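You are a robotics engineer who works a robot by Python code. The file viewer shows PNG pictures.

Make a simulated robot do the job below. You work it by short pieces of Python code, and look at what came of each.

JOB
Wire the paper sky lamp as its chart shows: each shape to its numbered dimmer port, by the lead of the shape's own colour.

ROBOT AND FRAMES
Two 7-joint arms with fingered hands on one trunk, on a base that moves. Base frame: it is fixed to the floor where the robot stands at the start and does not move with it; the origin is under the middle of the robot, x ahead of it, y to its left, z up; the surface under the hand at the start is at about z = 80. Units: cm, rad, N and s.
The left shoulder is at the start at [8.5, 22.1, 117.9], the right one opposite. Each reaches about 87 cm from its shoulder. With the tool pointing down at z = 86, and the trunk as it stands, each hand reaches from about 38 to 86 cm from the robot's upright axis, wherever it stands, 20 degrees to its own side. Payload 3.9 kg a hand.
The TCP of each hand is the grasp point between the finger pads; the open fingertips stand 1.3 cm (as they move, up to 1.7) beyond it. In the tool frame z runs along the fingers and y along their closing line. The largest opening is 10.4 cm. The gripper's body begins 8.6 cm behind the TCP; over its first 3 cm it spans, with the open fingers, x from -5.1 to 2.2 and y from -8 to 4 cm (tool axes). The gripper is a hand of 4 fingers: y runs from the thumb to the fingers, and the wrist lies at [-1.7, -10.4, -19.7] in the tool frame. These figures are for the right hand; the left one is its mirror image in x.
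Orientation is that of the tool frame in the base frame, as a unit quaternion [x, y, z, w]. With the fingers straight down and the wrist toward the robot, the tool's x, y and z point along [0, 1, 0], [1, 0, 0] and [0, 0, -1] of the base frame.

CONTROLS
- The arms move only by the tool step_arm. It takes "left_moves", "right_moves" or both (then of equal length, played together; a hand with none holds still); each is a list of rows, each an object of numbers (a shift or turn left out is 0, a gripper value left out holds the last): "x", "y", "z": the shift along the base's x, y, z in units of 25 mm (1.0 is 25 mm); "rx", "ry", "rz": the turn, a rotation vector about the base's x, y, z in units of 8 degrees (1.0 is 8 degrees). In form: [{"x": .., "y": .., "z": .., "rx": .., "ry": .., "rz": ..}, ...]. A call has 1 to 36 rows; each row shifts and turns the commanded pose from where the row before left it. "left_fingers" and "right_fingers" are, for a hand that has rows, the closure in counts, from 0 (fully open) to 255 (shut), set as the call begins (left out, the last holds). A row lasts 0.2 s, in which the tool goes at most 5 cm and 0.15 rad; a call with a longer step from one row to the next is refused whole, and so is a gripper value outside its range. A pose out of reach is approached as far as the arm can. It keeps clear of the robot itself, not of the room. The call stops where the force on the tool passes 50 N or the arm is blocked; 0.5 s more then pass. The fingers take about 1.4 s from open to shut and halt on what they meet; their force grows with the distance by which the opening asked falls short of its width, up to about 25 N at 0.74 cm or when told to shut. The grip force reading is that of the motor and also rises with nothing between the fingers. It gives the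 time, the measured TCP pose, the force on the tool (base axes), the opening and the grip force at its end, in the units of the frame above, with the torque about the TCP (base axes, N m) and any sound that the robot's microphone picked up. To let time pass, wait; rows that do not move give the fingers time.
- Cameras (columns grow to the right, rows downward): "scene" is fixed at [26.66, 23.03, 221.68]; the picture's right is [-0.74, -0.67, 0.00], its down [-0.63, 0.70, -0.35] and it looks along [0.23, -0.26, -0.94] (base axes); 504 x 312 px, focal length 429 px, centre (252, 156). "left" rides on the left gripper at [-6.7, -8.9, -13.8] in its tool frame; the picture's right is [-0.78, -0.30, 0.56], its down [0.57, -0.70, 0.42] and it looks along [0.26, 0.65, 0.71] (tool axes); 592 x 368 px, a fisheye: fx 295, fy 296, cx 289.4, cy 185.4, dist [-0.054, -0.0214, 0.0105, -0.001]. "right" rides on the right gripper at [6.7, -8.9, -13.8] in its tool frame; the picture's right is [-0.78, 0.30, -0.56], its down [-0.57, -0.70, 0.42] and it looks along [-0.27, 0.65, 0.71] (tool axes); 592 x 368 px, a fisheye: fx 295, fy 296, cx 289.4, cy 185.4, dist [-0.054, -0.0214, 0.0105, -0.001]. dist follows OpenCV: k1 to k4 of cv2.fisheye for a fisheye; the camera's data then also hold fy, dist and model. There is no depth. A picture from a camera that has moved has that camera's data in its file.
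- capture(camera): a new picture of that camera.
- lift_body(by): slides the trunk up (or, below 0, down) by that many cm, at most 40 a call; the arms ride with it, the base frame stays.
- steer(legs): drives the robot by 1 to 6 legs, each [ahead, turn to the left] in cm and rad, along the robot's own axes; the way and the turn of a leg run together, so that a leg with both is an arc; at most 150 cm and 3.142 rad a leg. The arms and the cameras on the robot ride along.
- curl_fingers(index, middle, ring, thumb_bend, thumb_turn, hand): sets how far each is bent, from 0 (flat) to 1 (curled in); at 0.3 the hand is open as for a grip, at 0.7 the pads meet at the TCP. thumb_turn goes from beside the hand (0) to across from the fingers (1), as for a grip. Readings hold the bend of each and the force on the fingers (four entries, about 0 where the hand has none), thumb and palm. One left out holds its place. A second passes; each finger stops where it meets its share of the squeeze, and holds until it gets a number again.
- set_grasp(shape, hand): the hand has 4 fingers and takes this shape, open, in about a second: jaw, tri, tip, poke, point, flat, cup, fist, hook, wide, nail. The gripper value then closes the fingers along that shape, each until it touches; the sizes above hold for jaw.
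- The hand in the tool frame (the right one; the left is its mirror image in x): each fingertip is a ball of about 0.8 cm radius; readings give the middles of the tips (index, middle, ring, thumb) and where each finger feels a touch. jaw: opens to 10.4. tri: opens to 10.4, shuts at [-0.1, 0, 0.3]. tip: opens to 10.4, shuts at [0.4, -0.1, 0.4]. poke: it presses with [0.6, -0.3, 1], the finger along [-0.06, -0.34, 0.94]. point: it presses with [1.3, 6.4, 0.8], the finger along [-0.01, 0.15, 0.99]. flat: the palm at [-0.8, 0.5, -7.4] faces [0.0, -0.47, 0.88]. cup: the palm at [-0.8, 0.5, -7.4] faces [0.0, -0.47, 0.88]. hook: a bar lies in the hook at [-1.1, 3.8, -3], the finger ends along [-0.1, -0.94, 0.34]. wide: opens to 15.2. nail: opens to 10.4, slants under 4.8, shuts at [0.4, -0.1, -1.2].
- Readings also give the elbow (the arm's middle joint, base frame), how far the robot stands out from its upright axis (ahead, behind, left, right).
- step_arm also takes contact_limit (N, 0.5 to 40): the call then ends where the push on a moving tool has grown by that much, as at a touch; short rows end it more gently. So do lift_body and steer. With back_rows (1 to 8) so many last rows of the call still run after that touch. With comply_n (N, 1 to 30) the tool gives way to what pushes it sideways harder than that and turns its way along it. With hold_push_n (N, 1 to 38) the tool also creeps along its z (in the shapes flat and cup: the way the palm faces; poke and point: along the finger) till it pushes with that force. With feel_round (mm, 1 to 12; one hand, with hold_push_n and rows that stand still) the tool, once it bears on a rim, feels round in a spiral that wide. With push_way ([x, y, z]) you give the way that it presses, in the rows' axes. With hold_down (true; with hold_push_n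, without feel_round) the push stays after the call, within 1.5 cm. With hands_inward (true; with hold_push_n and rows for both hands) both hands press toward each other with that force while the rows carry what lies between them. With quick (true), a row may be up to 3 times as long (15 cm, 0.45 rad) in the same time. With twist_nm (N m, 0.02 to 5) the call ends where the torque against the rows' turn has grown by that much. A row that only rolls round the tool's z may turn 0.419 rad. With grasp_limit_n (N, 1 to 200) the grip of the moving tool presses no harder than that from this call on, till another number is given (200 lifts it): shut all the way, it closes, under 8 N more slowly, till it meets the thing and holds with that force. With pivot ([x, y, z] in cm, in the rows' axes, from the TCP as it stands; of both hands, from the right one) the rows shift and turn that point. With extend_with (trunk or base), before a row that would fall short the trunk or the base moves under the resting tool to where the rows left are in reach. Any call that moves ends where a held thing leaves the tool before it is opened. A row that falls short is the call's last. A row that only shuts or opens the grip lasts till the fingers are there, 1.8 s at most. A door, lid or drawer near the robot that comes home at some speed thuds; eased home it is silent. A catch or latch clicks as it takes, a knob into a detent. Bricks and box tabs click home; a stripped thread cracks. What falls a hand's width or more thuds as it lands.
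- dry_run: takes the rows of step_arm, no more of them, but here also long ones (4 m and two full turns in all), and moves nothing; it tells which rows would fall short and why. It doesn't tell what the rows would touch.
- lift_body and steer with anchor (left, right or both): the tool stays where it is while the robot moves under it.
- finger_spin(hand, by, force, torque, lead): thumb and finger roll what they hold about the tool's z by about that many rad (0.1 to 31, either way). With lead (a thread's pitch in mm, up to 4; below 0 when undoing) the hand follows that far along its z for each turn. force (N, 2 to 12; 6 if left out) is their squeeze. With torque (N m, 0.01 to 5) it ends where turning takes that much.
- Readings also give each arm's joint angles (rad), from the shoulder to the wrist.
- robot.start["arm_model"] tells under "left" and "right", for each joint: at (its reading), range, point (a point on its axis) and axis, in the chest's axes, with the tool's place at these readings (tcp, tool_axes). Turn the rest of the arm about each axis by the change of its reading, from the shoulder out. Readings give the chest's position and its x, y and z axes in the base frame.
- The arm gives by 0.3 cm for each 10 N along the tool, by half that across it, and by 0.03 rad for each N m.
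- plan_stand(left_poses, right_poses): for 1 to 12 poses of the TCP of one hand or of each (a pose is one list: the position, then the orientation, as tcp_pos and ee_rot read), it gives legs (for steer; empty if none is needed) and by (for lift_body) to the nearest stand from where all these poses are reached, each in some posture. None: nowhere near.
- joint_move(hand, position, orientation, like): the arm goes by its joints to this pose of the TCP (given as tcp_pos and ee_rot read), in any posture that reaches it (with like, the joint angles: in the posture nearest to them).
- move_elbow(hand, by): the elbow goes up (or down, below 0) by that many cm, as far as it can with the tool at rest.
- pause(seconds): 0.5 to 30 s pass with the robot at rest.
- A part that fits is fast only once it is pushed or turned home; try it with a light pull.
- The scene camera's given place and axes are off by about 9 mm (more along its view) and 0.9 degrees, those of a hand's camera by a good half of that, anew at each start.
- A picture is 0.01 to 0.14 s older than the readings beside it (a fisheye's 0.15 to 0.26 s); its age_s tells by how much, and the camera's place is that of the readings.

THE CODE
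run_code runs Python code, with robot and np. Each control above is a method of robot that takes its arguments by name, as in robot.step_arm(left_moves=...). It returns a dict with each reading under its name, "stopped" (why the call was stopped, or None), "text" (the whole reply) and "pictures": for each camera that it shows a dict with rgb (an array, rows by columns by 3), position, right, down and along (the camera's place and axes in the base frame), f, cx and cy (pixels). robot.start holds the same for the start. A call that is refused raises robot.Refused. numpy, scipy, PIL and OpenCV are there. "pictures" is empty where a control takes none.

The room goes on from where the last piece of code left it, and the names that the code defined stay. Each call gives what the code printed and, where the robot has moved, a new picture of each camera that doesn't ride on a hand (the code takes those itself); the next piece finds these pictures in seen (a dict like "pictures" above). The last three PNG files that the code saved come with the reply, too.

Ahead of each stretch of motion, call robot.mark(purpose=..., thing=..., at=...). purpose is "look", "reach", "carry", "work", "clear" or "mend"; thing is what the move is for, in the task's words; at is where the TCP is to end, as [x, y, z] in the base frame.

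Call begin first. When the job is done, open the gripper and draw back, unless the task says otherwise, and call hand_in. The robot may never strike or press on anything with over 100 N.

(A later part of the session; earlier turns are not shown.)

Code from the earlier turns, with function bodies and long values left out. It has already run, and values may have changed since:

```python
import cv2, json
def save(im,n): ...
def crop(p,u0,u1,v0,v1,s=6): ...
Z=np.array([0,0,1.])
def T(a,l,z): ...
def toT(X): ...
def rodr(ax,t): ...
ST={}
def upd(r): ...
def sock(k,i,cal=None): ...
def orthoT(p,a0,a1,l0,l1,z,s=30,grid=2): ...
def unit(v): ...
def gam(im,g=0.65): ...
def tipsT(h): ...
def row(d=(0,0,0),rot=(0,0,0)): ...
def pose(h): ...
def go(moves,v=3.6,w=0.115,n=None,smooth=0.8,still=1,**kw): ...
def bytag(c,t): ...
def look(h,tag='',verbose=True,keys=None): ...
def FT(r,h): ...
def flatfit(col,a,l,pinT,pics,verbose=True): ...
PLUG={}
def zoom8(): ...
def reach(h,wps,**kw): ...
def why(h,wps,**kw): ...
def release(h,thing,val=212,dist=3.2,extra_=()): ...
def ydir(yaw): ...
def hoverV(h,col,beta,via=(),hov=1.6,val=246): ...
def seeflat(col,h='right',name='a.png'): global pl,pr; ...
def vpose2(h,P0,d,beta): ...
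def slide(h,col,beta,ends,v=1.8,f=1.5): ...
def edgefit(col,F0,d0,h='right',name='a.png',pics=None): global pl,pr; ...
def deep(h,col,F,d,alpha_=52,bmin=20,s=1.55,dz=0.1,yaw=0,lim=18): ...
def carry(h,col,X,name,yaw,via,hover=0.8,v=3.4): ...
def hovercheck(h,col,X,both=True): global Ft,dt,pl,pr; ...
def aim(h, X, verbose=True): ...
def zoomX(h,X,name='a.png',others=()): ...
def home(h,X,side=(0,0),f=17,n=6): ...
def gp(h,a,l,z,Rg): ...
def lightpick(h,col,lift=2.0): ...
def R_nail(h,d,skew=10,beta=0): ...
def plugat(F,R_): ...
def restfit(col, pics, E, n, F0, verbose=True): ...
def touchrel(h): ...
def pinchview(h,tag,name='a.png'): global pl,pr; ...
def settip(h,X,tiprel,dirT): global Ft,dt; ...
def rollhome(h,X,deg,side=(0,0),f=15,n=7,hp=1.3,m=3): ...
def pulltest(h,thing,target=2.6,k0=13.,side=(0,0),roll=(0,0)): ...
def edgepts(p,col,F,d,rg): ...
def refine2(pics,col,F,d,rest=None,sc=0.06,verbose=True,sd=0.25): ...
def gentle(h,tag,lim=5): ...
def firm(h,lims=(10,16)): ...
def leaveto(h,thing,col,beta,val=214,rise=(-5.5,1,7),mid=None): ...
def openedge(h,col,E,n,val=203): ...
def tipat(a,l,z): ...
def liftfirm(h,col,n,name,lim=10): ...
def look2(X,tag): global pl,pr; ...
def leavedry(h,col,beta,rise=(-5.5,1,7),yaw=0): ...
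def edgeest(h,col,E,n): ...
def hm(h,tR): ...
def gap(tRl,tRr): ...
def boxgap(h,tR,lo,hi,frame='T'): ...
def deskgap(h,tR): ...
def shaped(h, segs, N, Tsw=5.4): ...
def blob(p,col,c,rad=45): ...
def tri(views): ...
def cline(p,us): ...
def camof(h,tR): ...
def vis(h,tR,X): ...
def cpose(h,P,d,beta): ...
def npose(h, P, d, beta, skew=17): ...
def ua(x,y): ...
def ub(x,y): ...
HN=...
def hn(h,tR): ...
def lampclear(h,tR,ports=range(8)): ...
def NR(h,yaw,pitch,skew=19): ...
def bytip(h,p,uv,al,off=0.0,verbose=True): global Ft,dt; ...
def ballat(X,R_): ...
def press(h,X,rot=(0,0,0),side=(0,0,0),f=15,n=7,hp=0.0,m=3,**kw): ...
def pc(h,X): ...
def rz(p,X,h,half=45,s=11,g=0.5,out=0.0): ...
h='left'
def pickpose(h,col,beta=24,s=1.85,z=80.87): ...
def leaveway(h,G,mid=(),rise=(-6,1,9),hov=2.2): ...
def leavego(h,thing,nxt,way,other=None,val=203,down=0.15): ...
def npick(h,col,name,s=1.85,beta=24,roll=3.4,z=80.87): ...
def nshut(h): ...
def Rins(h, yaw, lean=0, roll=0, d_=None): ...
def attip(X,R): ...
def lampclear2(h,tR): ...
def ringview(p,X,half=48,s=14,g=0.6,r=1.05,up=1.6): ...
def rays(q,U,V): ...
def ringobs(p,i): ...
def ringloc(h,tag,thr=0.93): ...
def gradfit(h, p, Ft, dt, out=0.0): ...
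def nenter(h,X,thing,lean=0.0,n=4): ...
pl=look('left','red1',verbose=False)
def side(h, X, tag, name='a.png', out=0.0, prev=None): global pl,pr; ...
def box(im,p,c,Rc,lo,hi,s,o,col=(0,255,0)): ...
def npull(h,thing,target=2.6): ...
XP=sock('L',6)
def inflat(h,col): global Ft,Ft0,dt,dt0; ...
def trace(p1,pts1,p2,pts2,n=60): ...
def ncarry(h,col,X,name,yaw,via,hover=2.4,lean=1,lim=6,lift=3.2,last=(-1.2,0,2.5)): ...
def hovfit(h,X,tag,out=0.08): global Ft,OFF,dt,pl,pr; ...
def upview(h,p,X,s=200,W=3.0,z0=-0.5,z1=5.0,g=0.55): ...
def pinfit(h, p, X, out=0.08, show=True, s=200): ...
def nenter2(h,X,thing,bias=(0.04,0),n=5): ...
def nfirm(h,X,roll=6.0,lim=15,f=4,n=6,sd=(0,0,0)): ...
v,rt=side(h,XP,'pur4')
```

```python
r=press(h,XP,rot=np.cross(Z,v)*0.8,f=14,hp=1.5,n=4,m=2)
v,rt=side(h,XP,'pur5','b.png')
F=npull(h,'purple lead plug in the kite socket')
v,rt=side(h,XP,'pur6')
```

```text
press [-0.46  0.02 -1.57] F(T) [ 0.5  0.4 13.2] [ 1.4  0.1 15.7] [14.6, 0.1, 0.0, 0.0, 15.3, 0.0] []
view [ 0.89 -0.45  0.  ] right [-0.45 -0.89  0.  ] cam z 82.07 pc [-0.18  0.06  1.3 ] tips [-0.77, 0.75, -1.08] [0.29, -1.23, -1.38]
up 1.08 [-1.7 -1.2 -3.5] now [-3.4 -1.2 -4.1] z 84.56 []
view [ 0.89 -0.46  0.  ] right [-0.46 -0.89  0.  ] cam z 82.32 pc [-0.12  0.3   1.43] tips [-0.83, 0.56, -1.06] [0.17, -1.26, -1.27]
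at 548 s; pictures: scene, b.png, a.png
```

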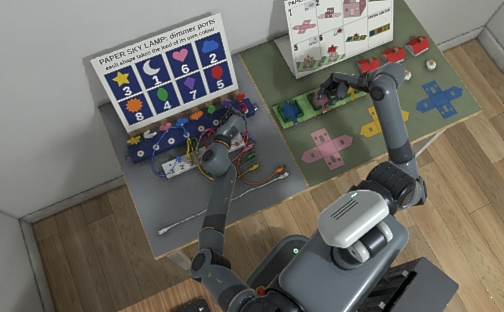

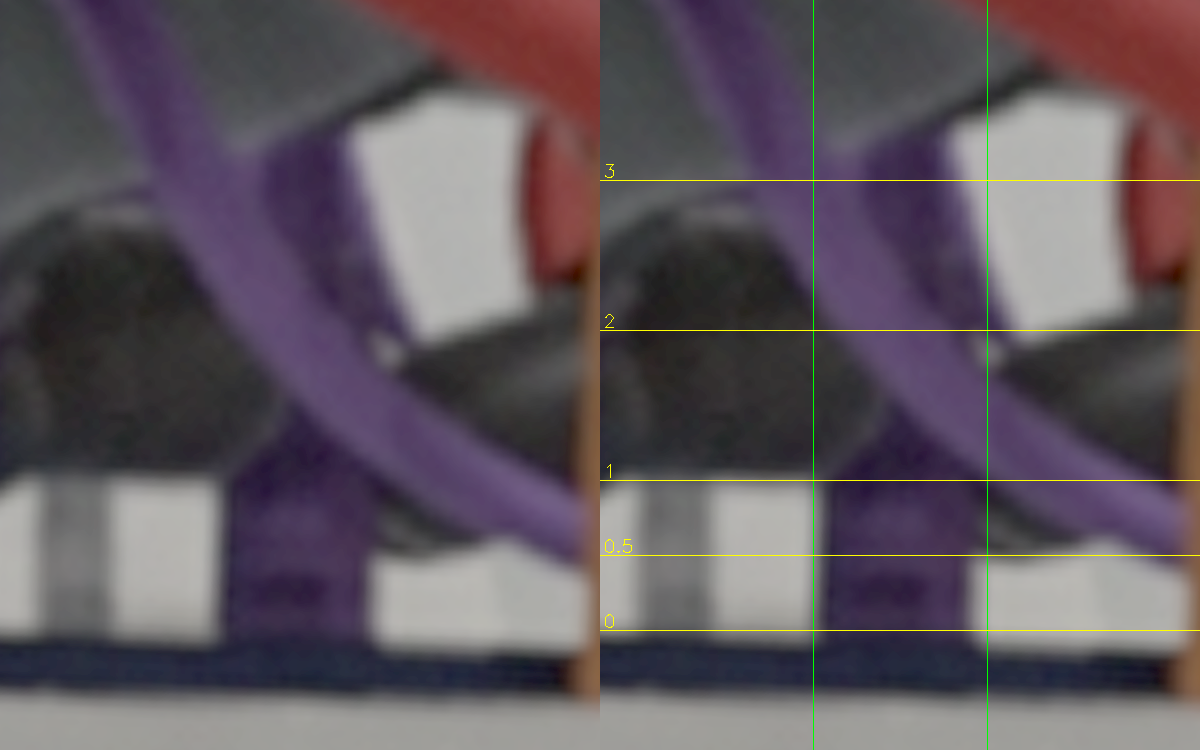

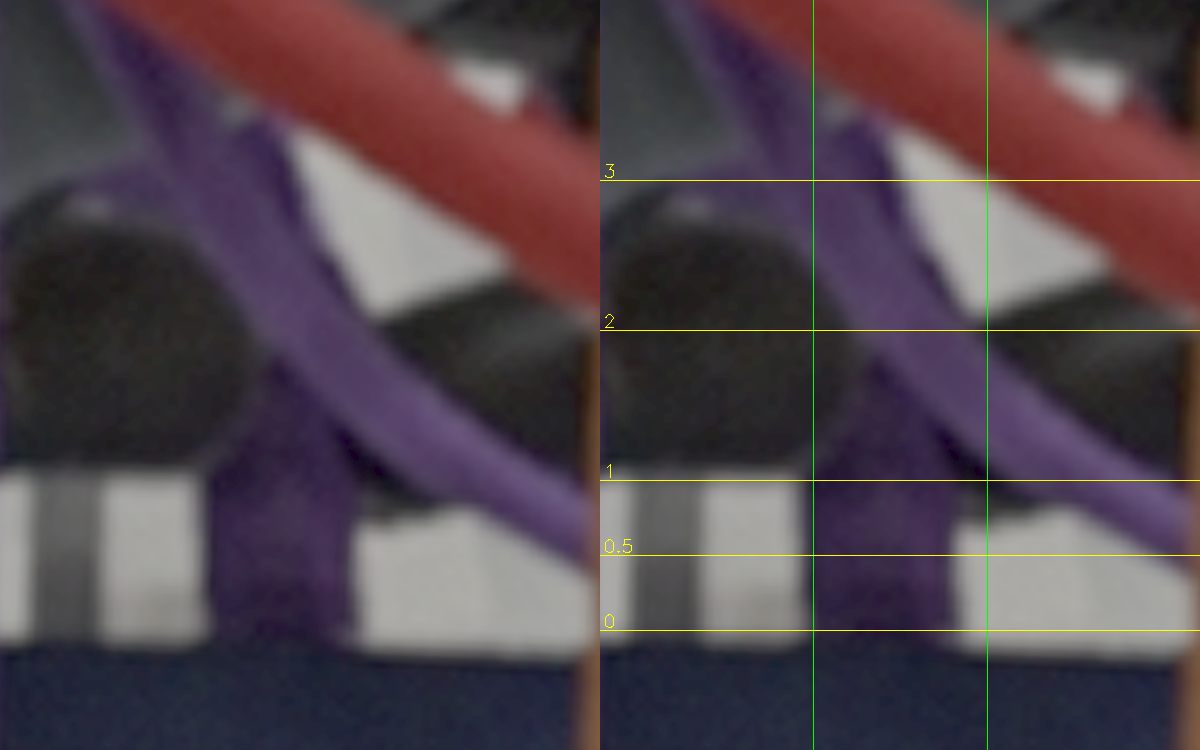

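```python
LAMPP=[3,6,7]
pr=look('right','pur6',verbose=False); print(len(pr['ob']))
if len(pr['ob'])<3: pr['ext']=bytag('right','purplef')['ext']
PLUG['orange']=flatfit('orange',54.4,1.6,(0.2,-1),[pr]); WL=PLUG['white']; PLUG['white']=flatfit('white',51.7,1.6,(0,-1),[pr])
G=pickpose(h,'orange',beta=24,s=1.9); P=hn(h,G)
b=orthoT(pr,46,70,-4,26,80.6,s=40)
for i in (0,1,6,9,10,12,13): cv2.circle(b,(int((26-P[i,1])*40),int((70-P[i,0])*40)),int(HN[i,3]*40),(255,255,255),1)
save(gam(b,0.7),'a.png')
save(cv2.resize(gam(pl['rgb']),None,fx=2.5,fy=2.5,interpolation=cv2.INTER_CUBIC),'l.png')
save(gam(crop(pr,60,260,90,260,7),0.7),'b.png')
wl=leaveway(h,G,rise=(-7,1,8.5),mid=[(T(63,6,95),0.55)]); print(why(h,wl))
for w in wl: print(toT(w[0]).round(1),(hn(h,w)[:,2]-HN[:,3]).min().round(1),hn(h,w)[19].round(1),gap(w,pose('right')))
```

```text
0
orange centre [54.24  1.79 80.68] dir [ 0.205 -0.979  0.   ] cost -15.5
white centre [51.71  1.46 80.68] dir [-0.003 -1.     0.   ] cost -17.4
(23, 'every row is in reach')
[77.5  9.6 86.7] 82.5 [61.9 17.7 84.5] (np.float64(22.7), 2, 0)
[72.8 10.3 93. ] 90.2 [55.8 15.3 92.2] (np.float64(20.3), 2, 0)
[63.  6. 95.] 94.7 [ 47.5   2.3 102.8] (np.float64(18.1), 2, 0)
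[54.2  3.3 87.7] 88.3 [ 47.6  -0.9 103.6] (np.float64(18.4), 17, 11)
[54.2  2.3 81.7] 82.3 [48.4 -1.6 98. ] (np.float64(17.1), 17, 10)
at 548 s; pictures: scene, a.png, l.png, b.png
```

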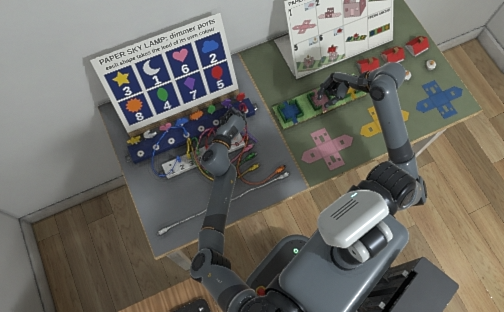

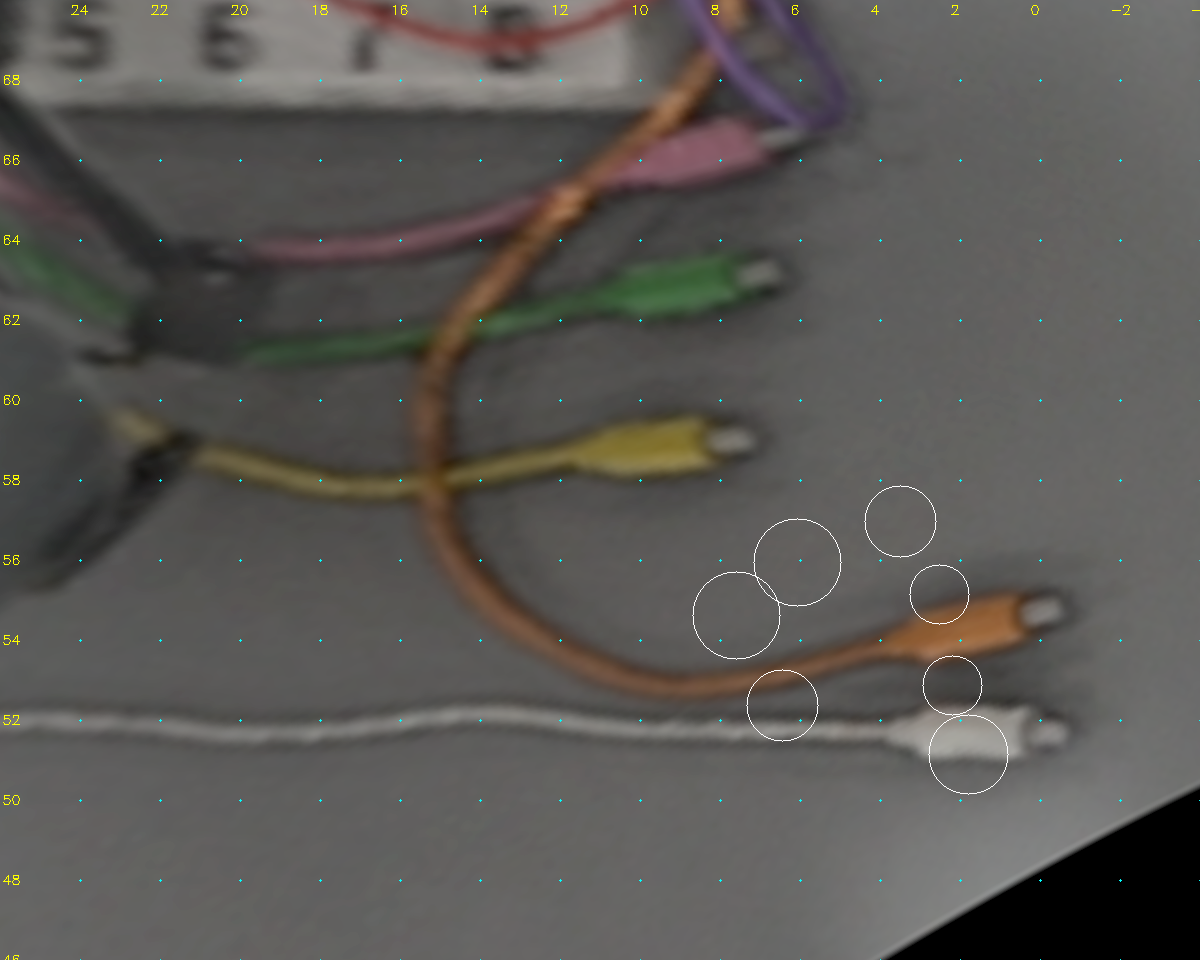

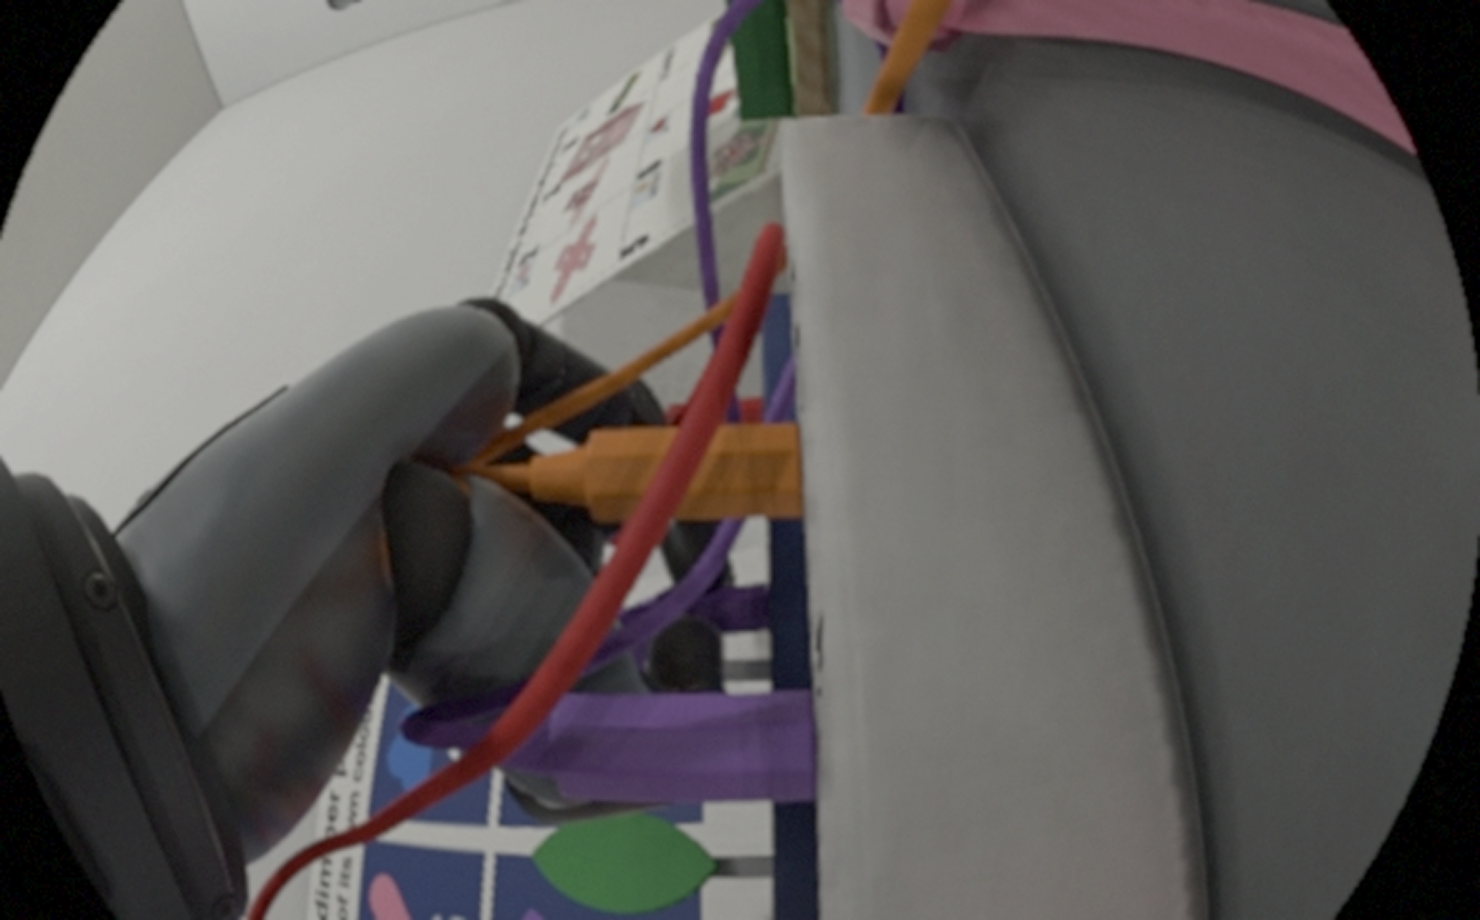

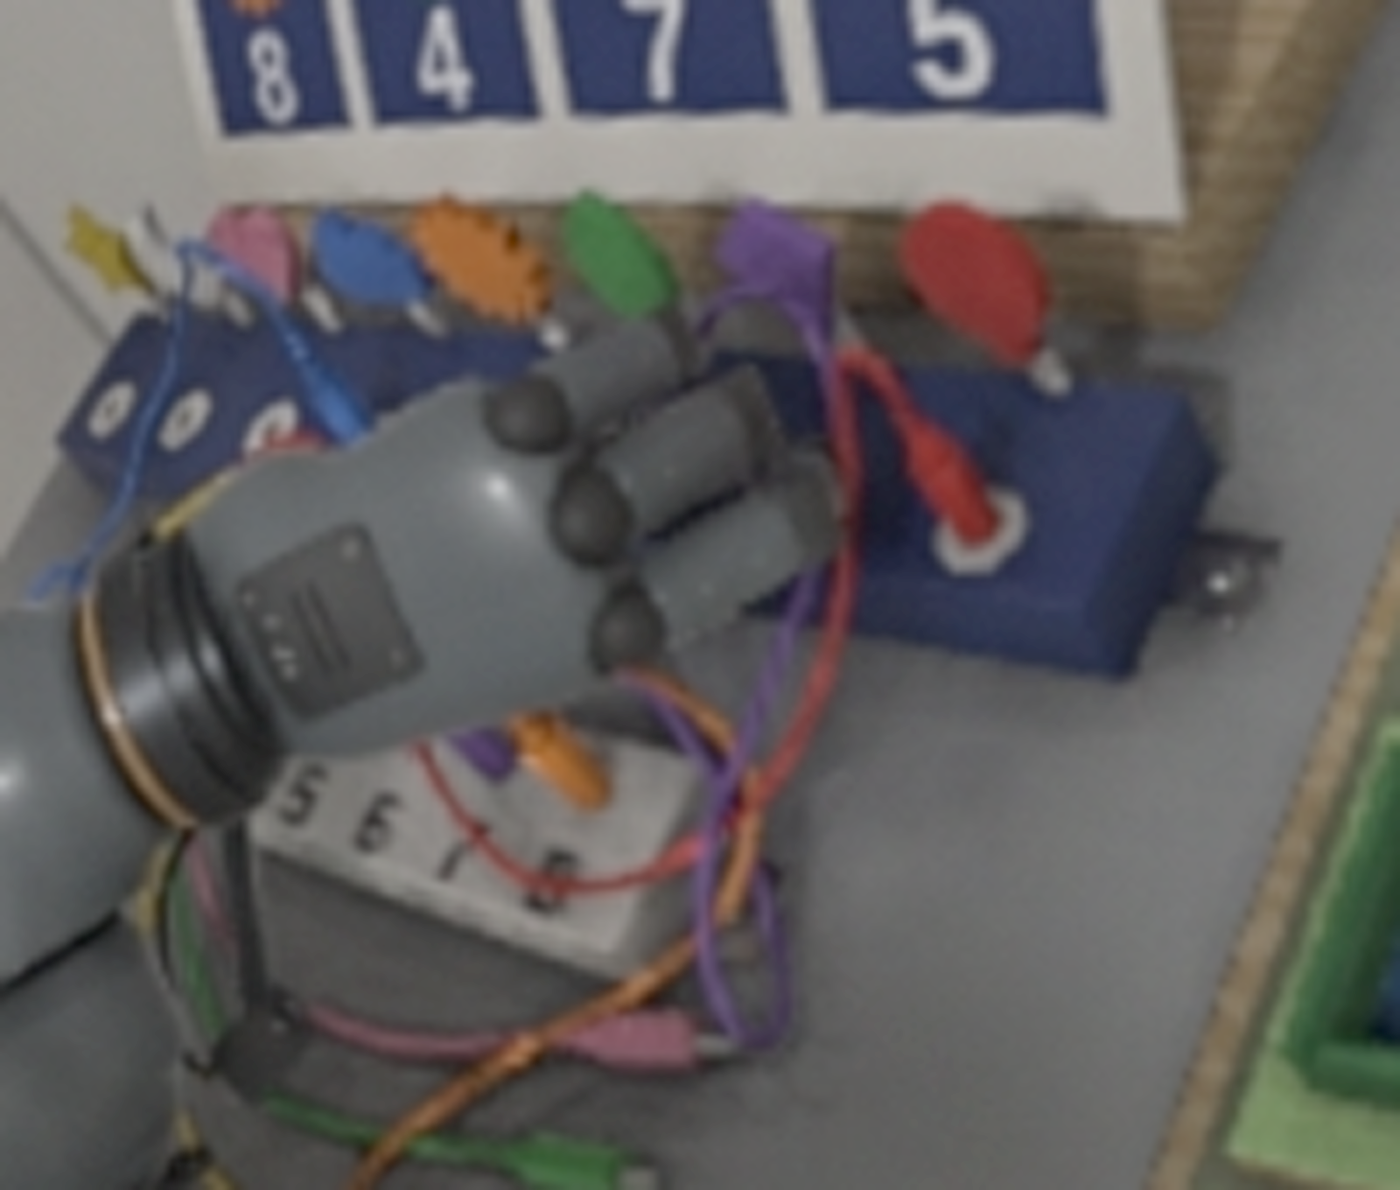

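```python
r=leavego(h,'purple lead plug','orange lead plug',wl,down=0.25,val=212)
seeflat('orange',h,'a.png'); PLUG['white']=flatfit('white',51.7,1.5,(0,-1),[pr])
save(cv2.resize(gam(pr['rgb']),None,fx=2.5,fy=2.5,interpolation=cv2.INTER_CUBIC),'r.png')
print(len(pl['ob']),len(pr['ob']),tipsT(h).round(2),ST['left_fingertips'])
```

```text
release 1.87 ('F', [0.6, 0.6, -0.3], 'mean', None) ['stops so far: 1']
rows 24 5 ('F', [0.2, -0.4, 1.0], 'mean', [0.3, -0.1, -0.1]) ['stops so far: 1'] err [-0.15 -0.02 -0.06]
orange centre [54.36  1.76 80.68] dir [ 0.208 -0.978  0.   ] cost -31.9
white centre [51.73  1.56 80.68] dir [-0.009 -1.     0.   ] cost -14.6
0 4 [[55.74  2.69 82.89]
 [52.91  4.85 85.42]
 [51.58  6.55 85.5 ]
 [52.43  2.05 83.06]] [[-0.94, 1.53, -1.16], [1.07, -0.29, -4.58], [3.0, -0.71, -5.46], [-0.01, -1.71, -1.35]]
at 554 s; pictures: scene, a.png, r.png
```

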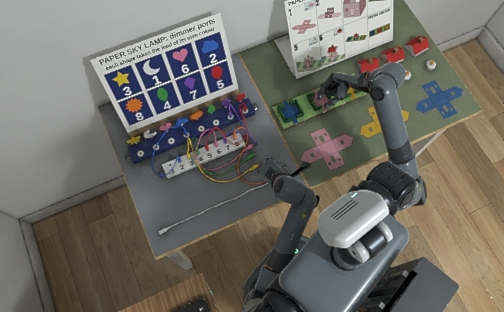

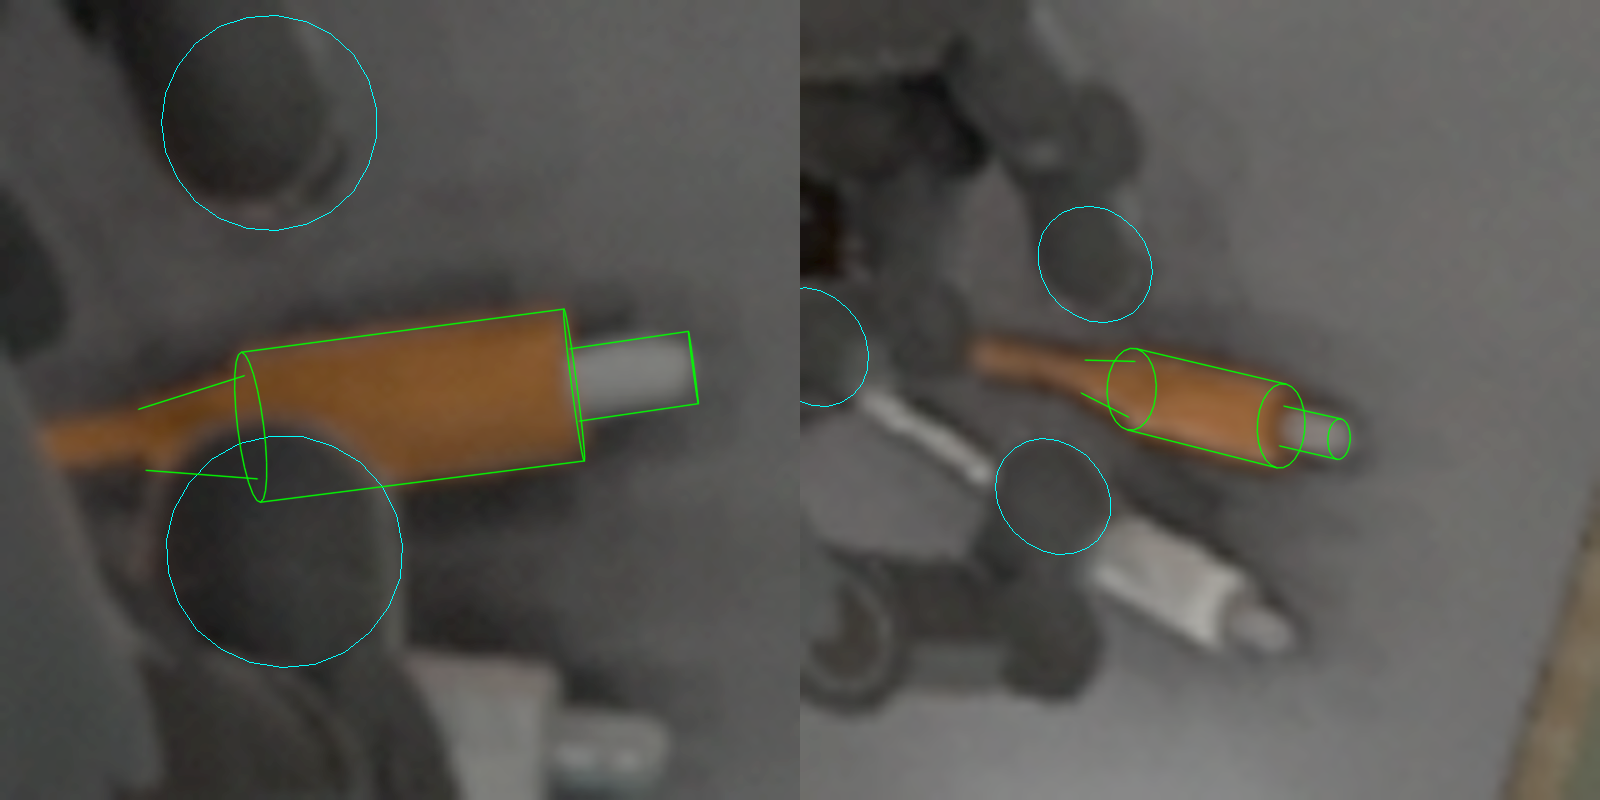

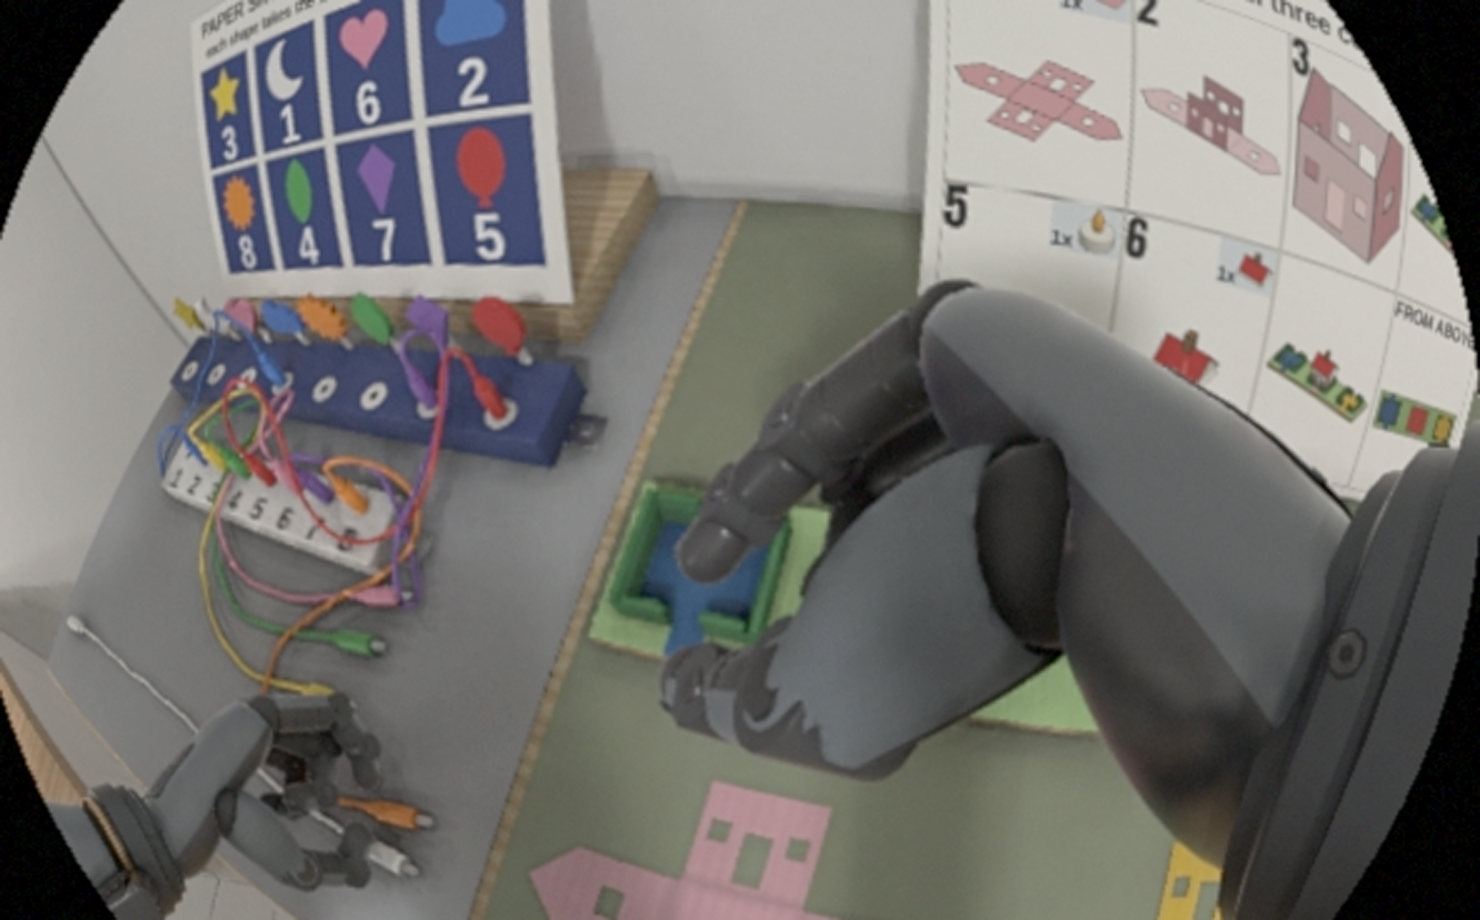

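```python
def ngoal(h,col,s=1.85,beta=24,roll=3.4,z=80.87):
    c,d=PLUG[col]; P=c+(1.3-s)*d; P=np.array([P[0],P[1],z]); t,R=npose(h,P,d,beta)
    Rr=rodr(d,np.radians(roll)); tp=np.array(ST[h+'_fingertips'])
    if abs(((Rr@R)@(tp[0]-tp[3]))[2])>abs((R@(tp[0]-tp[3]))[2]): Rr=Rr.T
    return P+Rr@(t-P),Rr@R
c,d=PLUG['orange']; n=np.cross(Z,d); G=ngoal(h,'orange',s=1.9); tp=np.array(ST['left_fingertips'])
th=G[0]+G[1]@tp[3]; x0=(th-c)@n; z0=th[2]; print('thumb x,z',round(x0,2),round(z0,2),toT(n).round(2))
way=[(G[0]+(x-x0)*n+(z-z0)*Z,G[1]) for x,z in [(-1.45,82.1),(-1.35,81.68),(-0.9,81.38),(-0.15,81.05)]]
robot.mark(purpose='reach',thing='orange lead plug',at=way[-1][0].round(1).tolist())
r=go({h:way},v=0.35,w=0.03,smooth=0.4,still=1,contact_limit=2.5); print(tipsT(h)[[0,3]].round(2),r.get('left_touch'))
PLUG['orange']=(c+1.2*n,d); seeflat('orange',h,'a.png')
```

```text
thumb x,z -1.52 80.87 [0.98 0.21 0.  ]
left rows 11 err [-1.11 -0.03  0.7 ] rot 0.006 w 1.87 ff [0.0, 0.0, 0.1, 0.0, 1.6, 0.1] F [1.0, -0.8, 2.2]
   >> ['stops so far: 1', "stopped in row 7 (left hand): the force on the tool changed by as much as was asked; the commanded pose now lies on the row's line, as far along as the tool got"]
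[[56.28  3.   81.75]
 [53.08  2.27 81.75]] [None, None, None, [0.5, -2.64, -0.78]]
orange centre [54.45  1.93 80.68] dir [ 0.2  -0.98  0.  ] cost -26.7
at 556 s; pictures: scene, a.png
```

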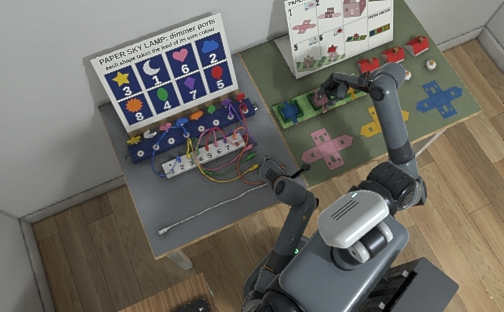

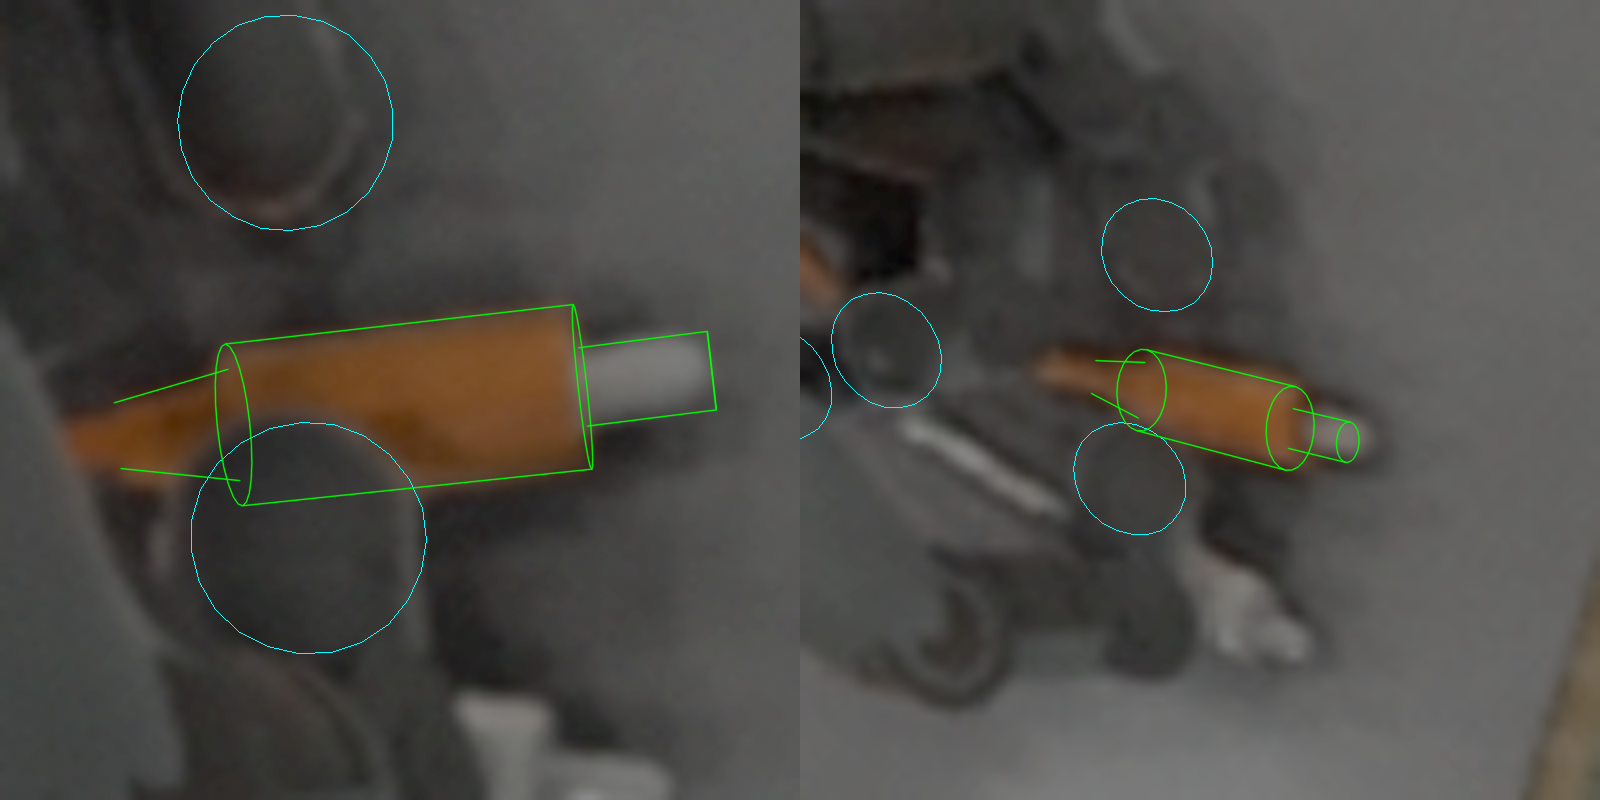

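```python
t,R=pose(h); n2=unit(np.cos(0.33)*n+np.sin(0.33)*d)
way=[(t+0.35*n2+0.04*Z,R),(t+2.35*n2-0.62*Z,R)]
robot.mark(purpose='reach',thing='orange lead plug',at=way[-1][0].round(1).tolist())
r=go({h:way},v=0.42,w=0.03,smooth=0.3,still=2); print(tipsT(h)[[0,3]].round(2),r.get('left_touch'))
PLUG['orange']=(PLUG['orange'][0]+2.1*n2,d); seeflat('orange',h,'a.png')
```

```text
left rows 10 err [ 0.18 -0.13 -0.06] rot 0.002 w 1.84 ff [0.1, 0.0, 0.0, 0.0, 0.2, 0.0] F [0.5, 0.3, -0.4]
   >> ['stops so far: 1']
[[58.74  2.56 81.01]
 [55.39  1.86 81.02]] None
orange centre [56.98  2.07 80.68] dir [ 0.407 -0.913  0.   ] cost -28.2
at 559 s; pictures: scene, a.png
```

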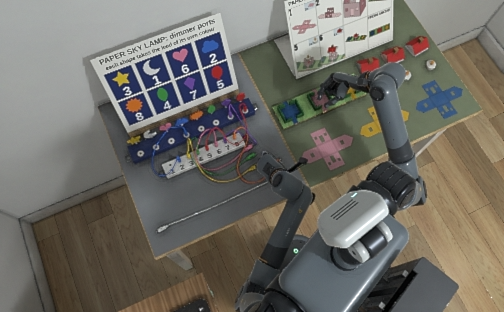

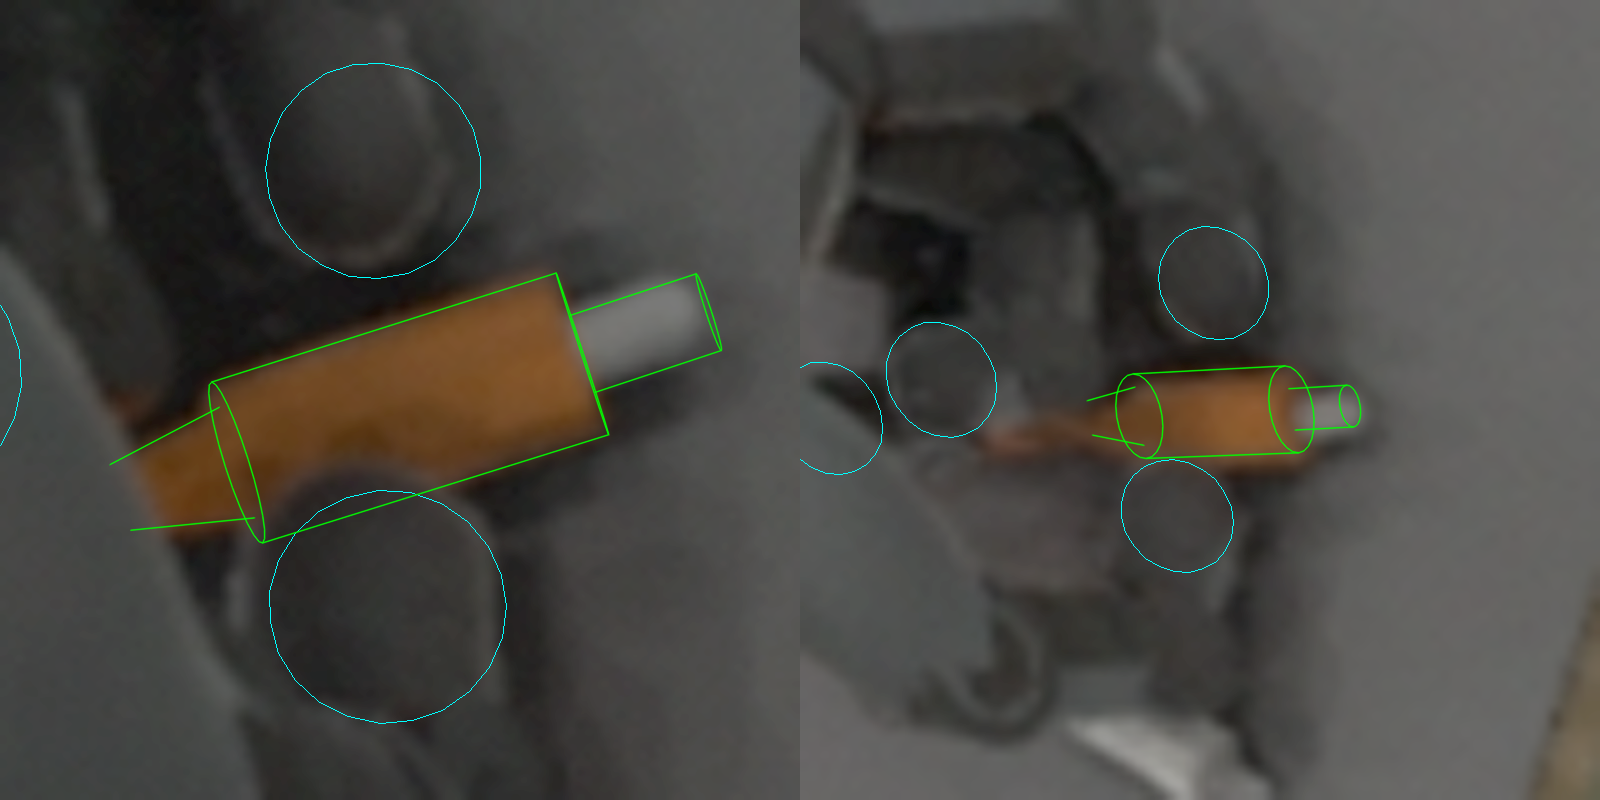

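```python
def npick(h,col,s=1.9,beta=24,up=0.25,v=0.8):
    G=ngoal(h,col,s,beta); tp=np.array(ST[h+'_fingertips']); print('tips at goal',toT(G[0]+tp[[0,3]]@G[1].T).round(2))
    robot.mark(purpose='reach',thing=col+' lead plug',at=G[0].round(1).tolist())
    r=go({h:[(G[0]+up*Z,G[1])]},v=v,w=0.08,still=0)
    r=upd(robot.step_arm(**{h+'_moves':[row()]*3},hold_push_n=3,push_way=[0,0,-1])); print('stand',tipsT(h)[[0,3]].round(2),FT(r,h),r[h+'_finger forces'],r.get(h+'_touch'))
    return r
r=npick(h,'orange',s=1.95,up=0.15)
tp=tipsT(h)
if max(tp[0,2],tp[3,2])<81.15:
    r=nshut(h)
pinchview(h,'orap'); inflat(h,'orange')
```

```text
tips at goal [[58.41  3.42 80.87]
 [55.26  2.05 80.87]]
left rows 5 err [ 0.02  0.04 -0.03] rot 0.008 w 1.88 ff [0.0, 0.0, 0.0, 0.1, 0.1, 0.0] F [0.7, -0.2, 0.7]
   >> ['stops so far: 1']
stand [[58.41  3.44 80.92]
 [55.26  2.07 80.91]] ('F', [-0.7, 0.1, 3.1], 'mean', [-0.6, 0.3, 1.4]) [0.0, 0.0, 0.0, 0.0, 3.6, 0.1] [None, None, None, [0.55, -1.36, -0.66]]
shut [[57.8   3.08 81.  ]
 [55.59  2.2  80.99]] ('F', [0.1, -0.9, 3.6], 'mean', [-0.2, -0.5, 2.7]) [3.4, 0.1, 0.1, 0.0, 5.6, 0.0] [[-0.82, 0.87, -1.24], [1.03, -0.29, -5.42], [3.02, -0.6, -6.2], [-0.09, -1.39, -1.4]] [[-0.6, 0.21, -1.05], None, None, [0.02, -0.72, -0.93]] ['stops so far: 1']
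orange centre [56.93  2.1  80.68] dir [ 0.427 -0.904  0.   ] cost -16.9
[-2.06 -0.71 -0.35] [-0.882 -0.245  0.403]
pinch behind front 1.91, axis offset along closing 0.01, outward 0.21, angle to closing 3.7, alpha 66.4
at 562 s; pictures: scene, a.png
```

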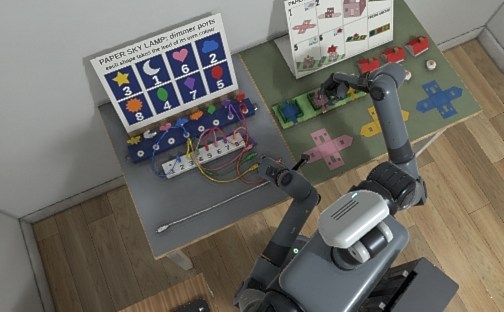

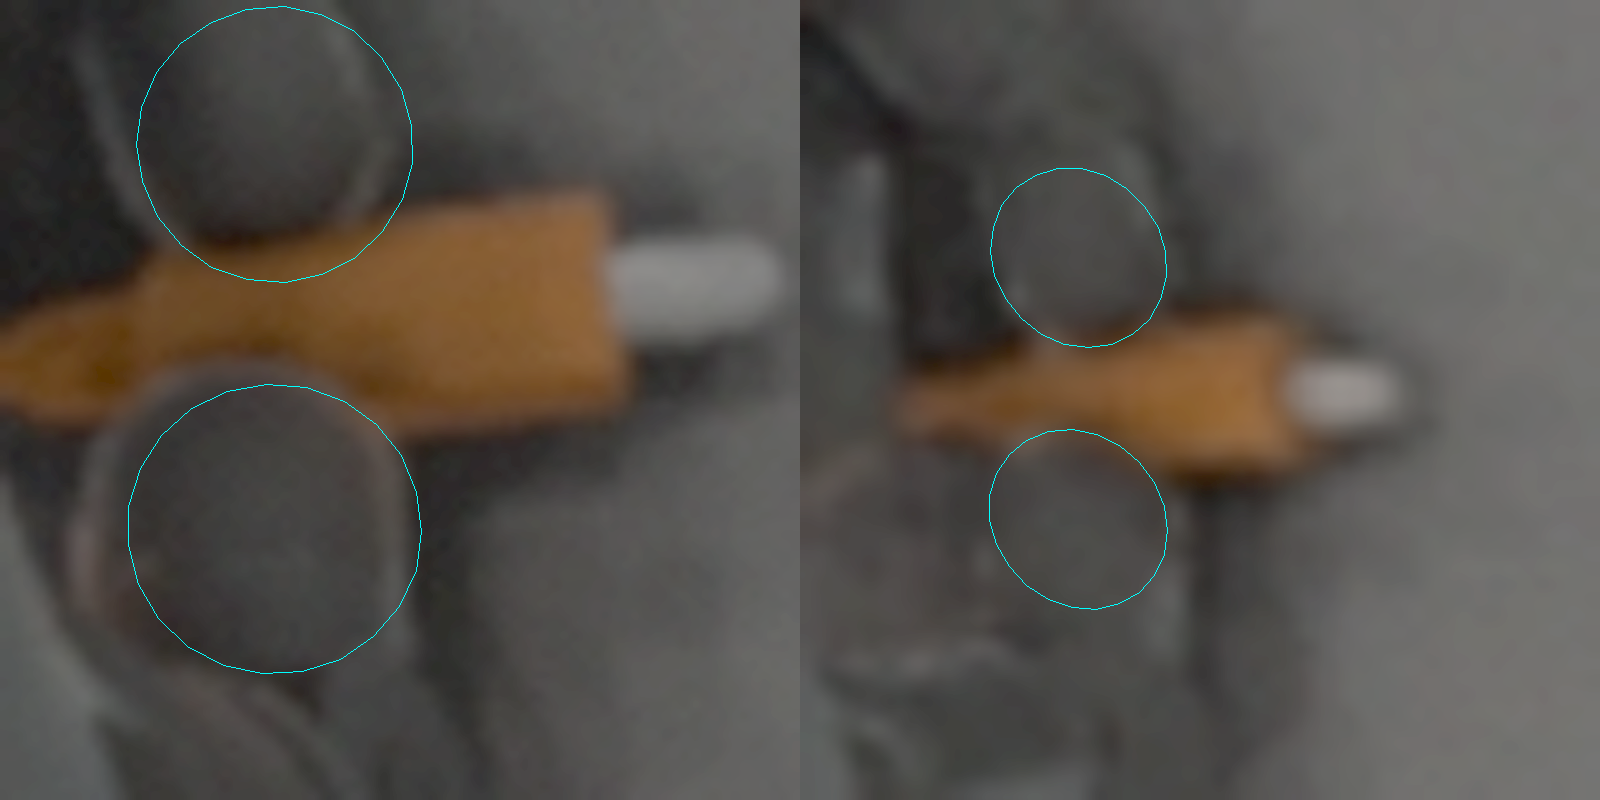

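```python
XO=sock('L',4)
for yaw in (-20,-10,0,10,15,20,25,30):
    Rr=Rins(h,yaw,3.5); G_=attip(XO-1.45*Z,Rr); print(yaw,lampclear2(h,G_))
save(gam(crop(pr,60,210,110,270,9),0.7),'b.png')
save(gam(crop(pl,0,150,20,220,8),0.7),'a.png')
```

```text
-20 ('plugs', (0.7, 4, 16), 'shapes', (1.5, 12), 'cam', [67.1, 31.9, 82.9], 'lampplugs', (0.0, 3, 14), 'box', -1.3)
-10 ('plugs', (0.5, 4, 15), 'shapes', (1.7, 12), 'cam', [65.3, 29.7, 82.9], 'lampplugs', (0.9, 3, 13), 'box', 0.4)
0 ('plugs', (0.1, 4, 15), 'shapes', (1.8, 10), 'cam', [63.9, 27.2, 82.9], 'lampplugs', (1.2, 3, 13), 'box', 1.7)
10 ('plugs', (-0.0, 5, 15), 'shapes', (1.5, 10), 'cam', [63.0, 24.5, 82.9], 'lampplugs', (1.7, 3, 13), 'box', 2.5)
15 ('plugs', (-0.4, 5, 15), 'shapes', (1.4, 10), 'cam', [62.7, 23.1, 82.9], 'lampplugs', (2.0, 3, 13), 'box', 2.3)
20 ('plugs', (-0.5, 5, 15), 'shapes', (1.2, 10), 'cam', [62.5, 21.7, 82.9], 'lampplugs', (2.2, 3, 13), 'box', 2.2)
25 ('plugs', (-0.5, 5, 15), 'shapes', (1.1, 1), 'cam', [62.5, 20.3, 82.9], 'lampplugs', (2.5, 3, 13), 'box', 2.1)
30 ('plugs', (-0.3, 5, 15), 'shapes', (0.8, 1), 'cam', [62.6, 18.8, 82.9], 'lampplugs', (2.8, 3, 13), 'box', 2.0)
at 562 s; pictures: b.png, a.png
```

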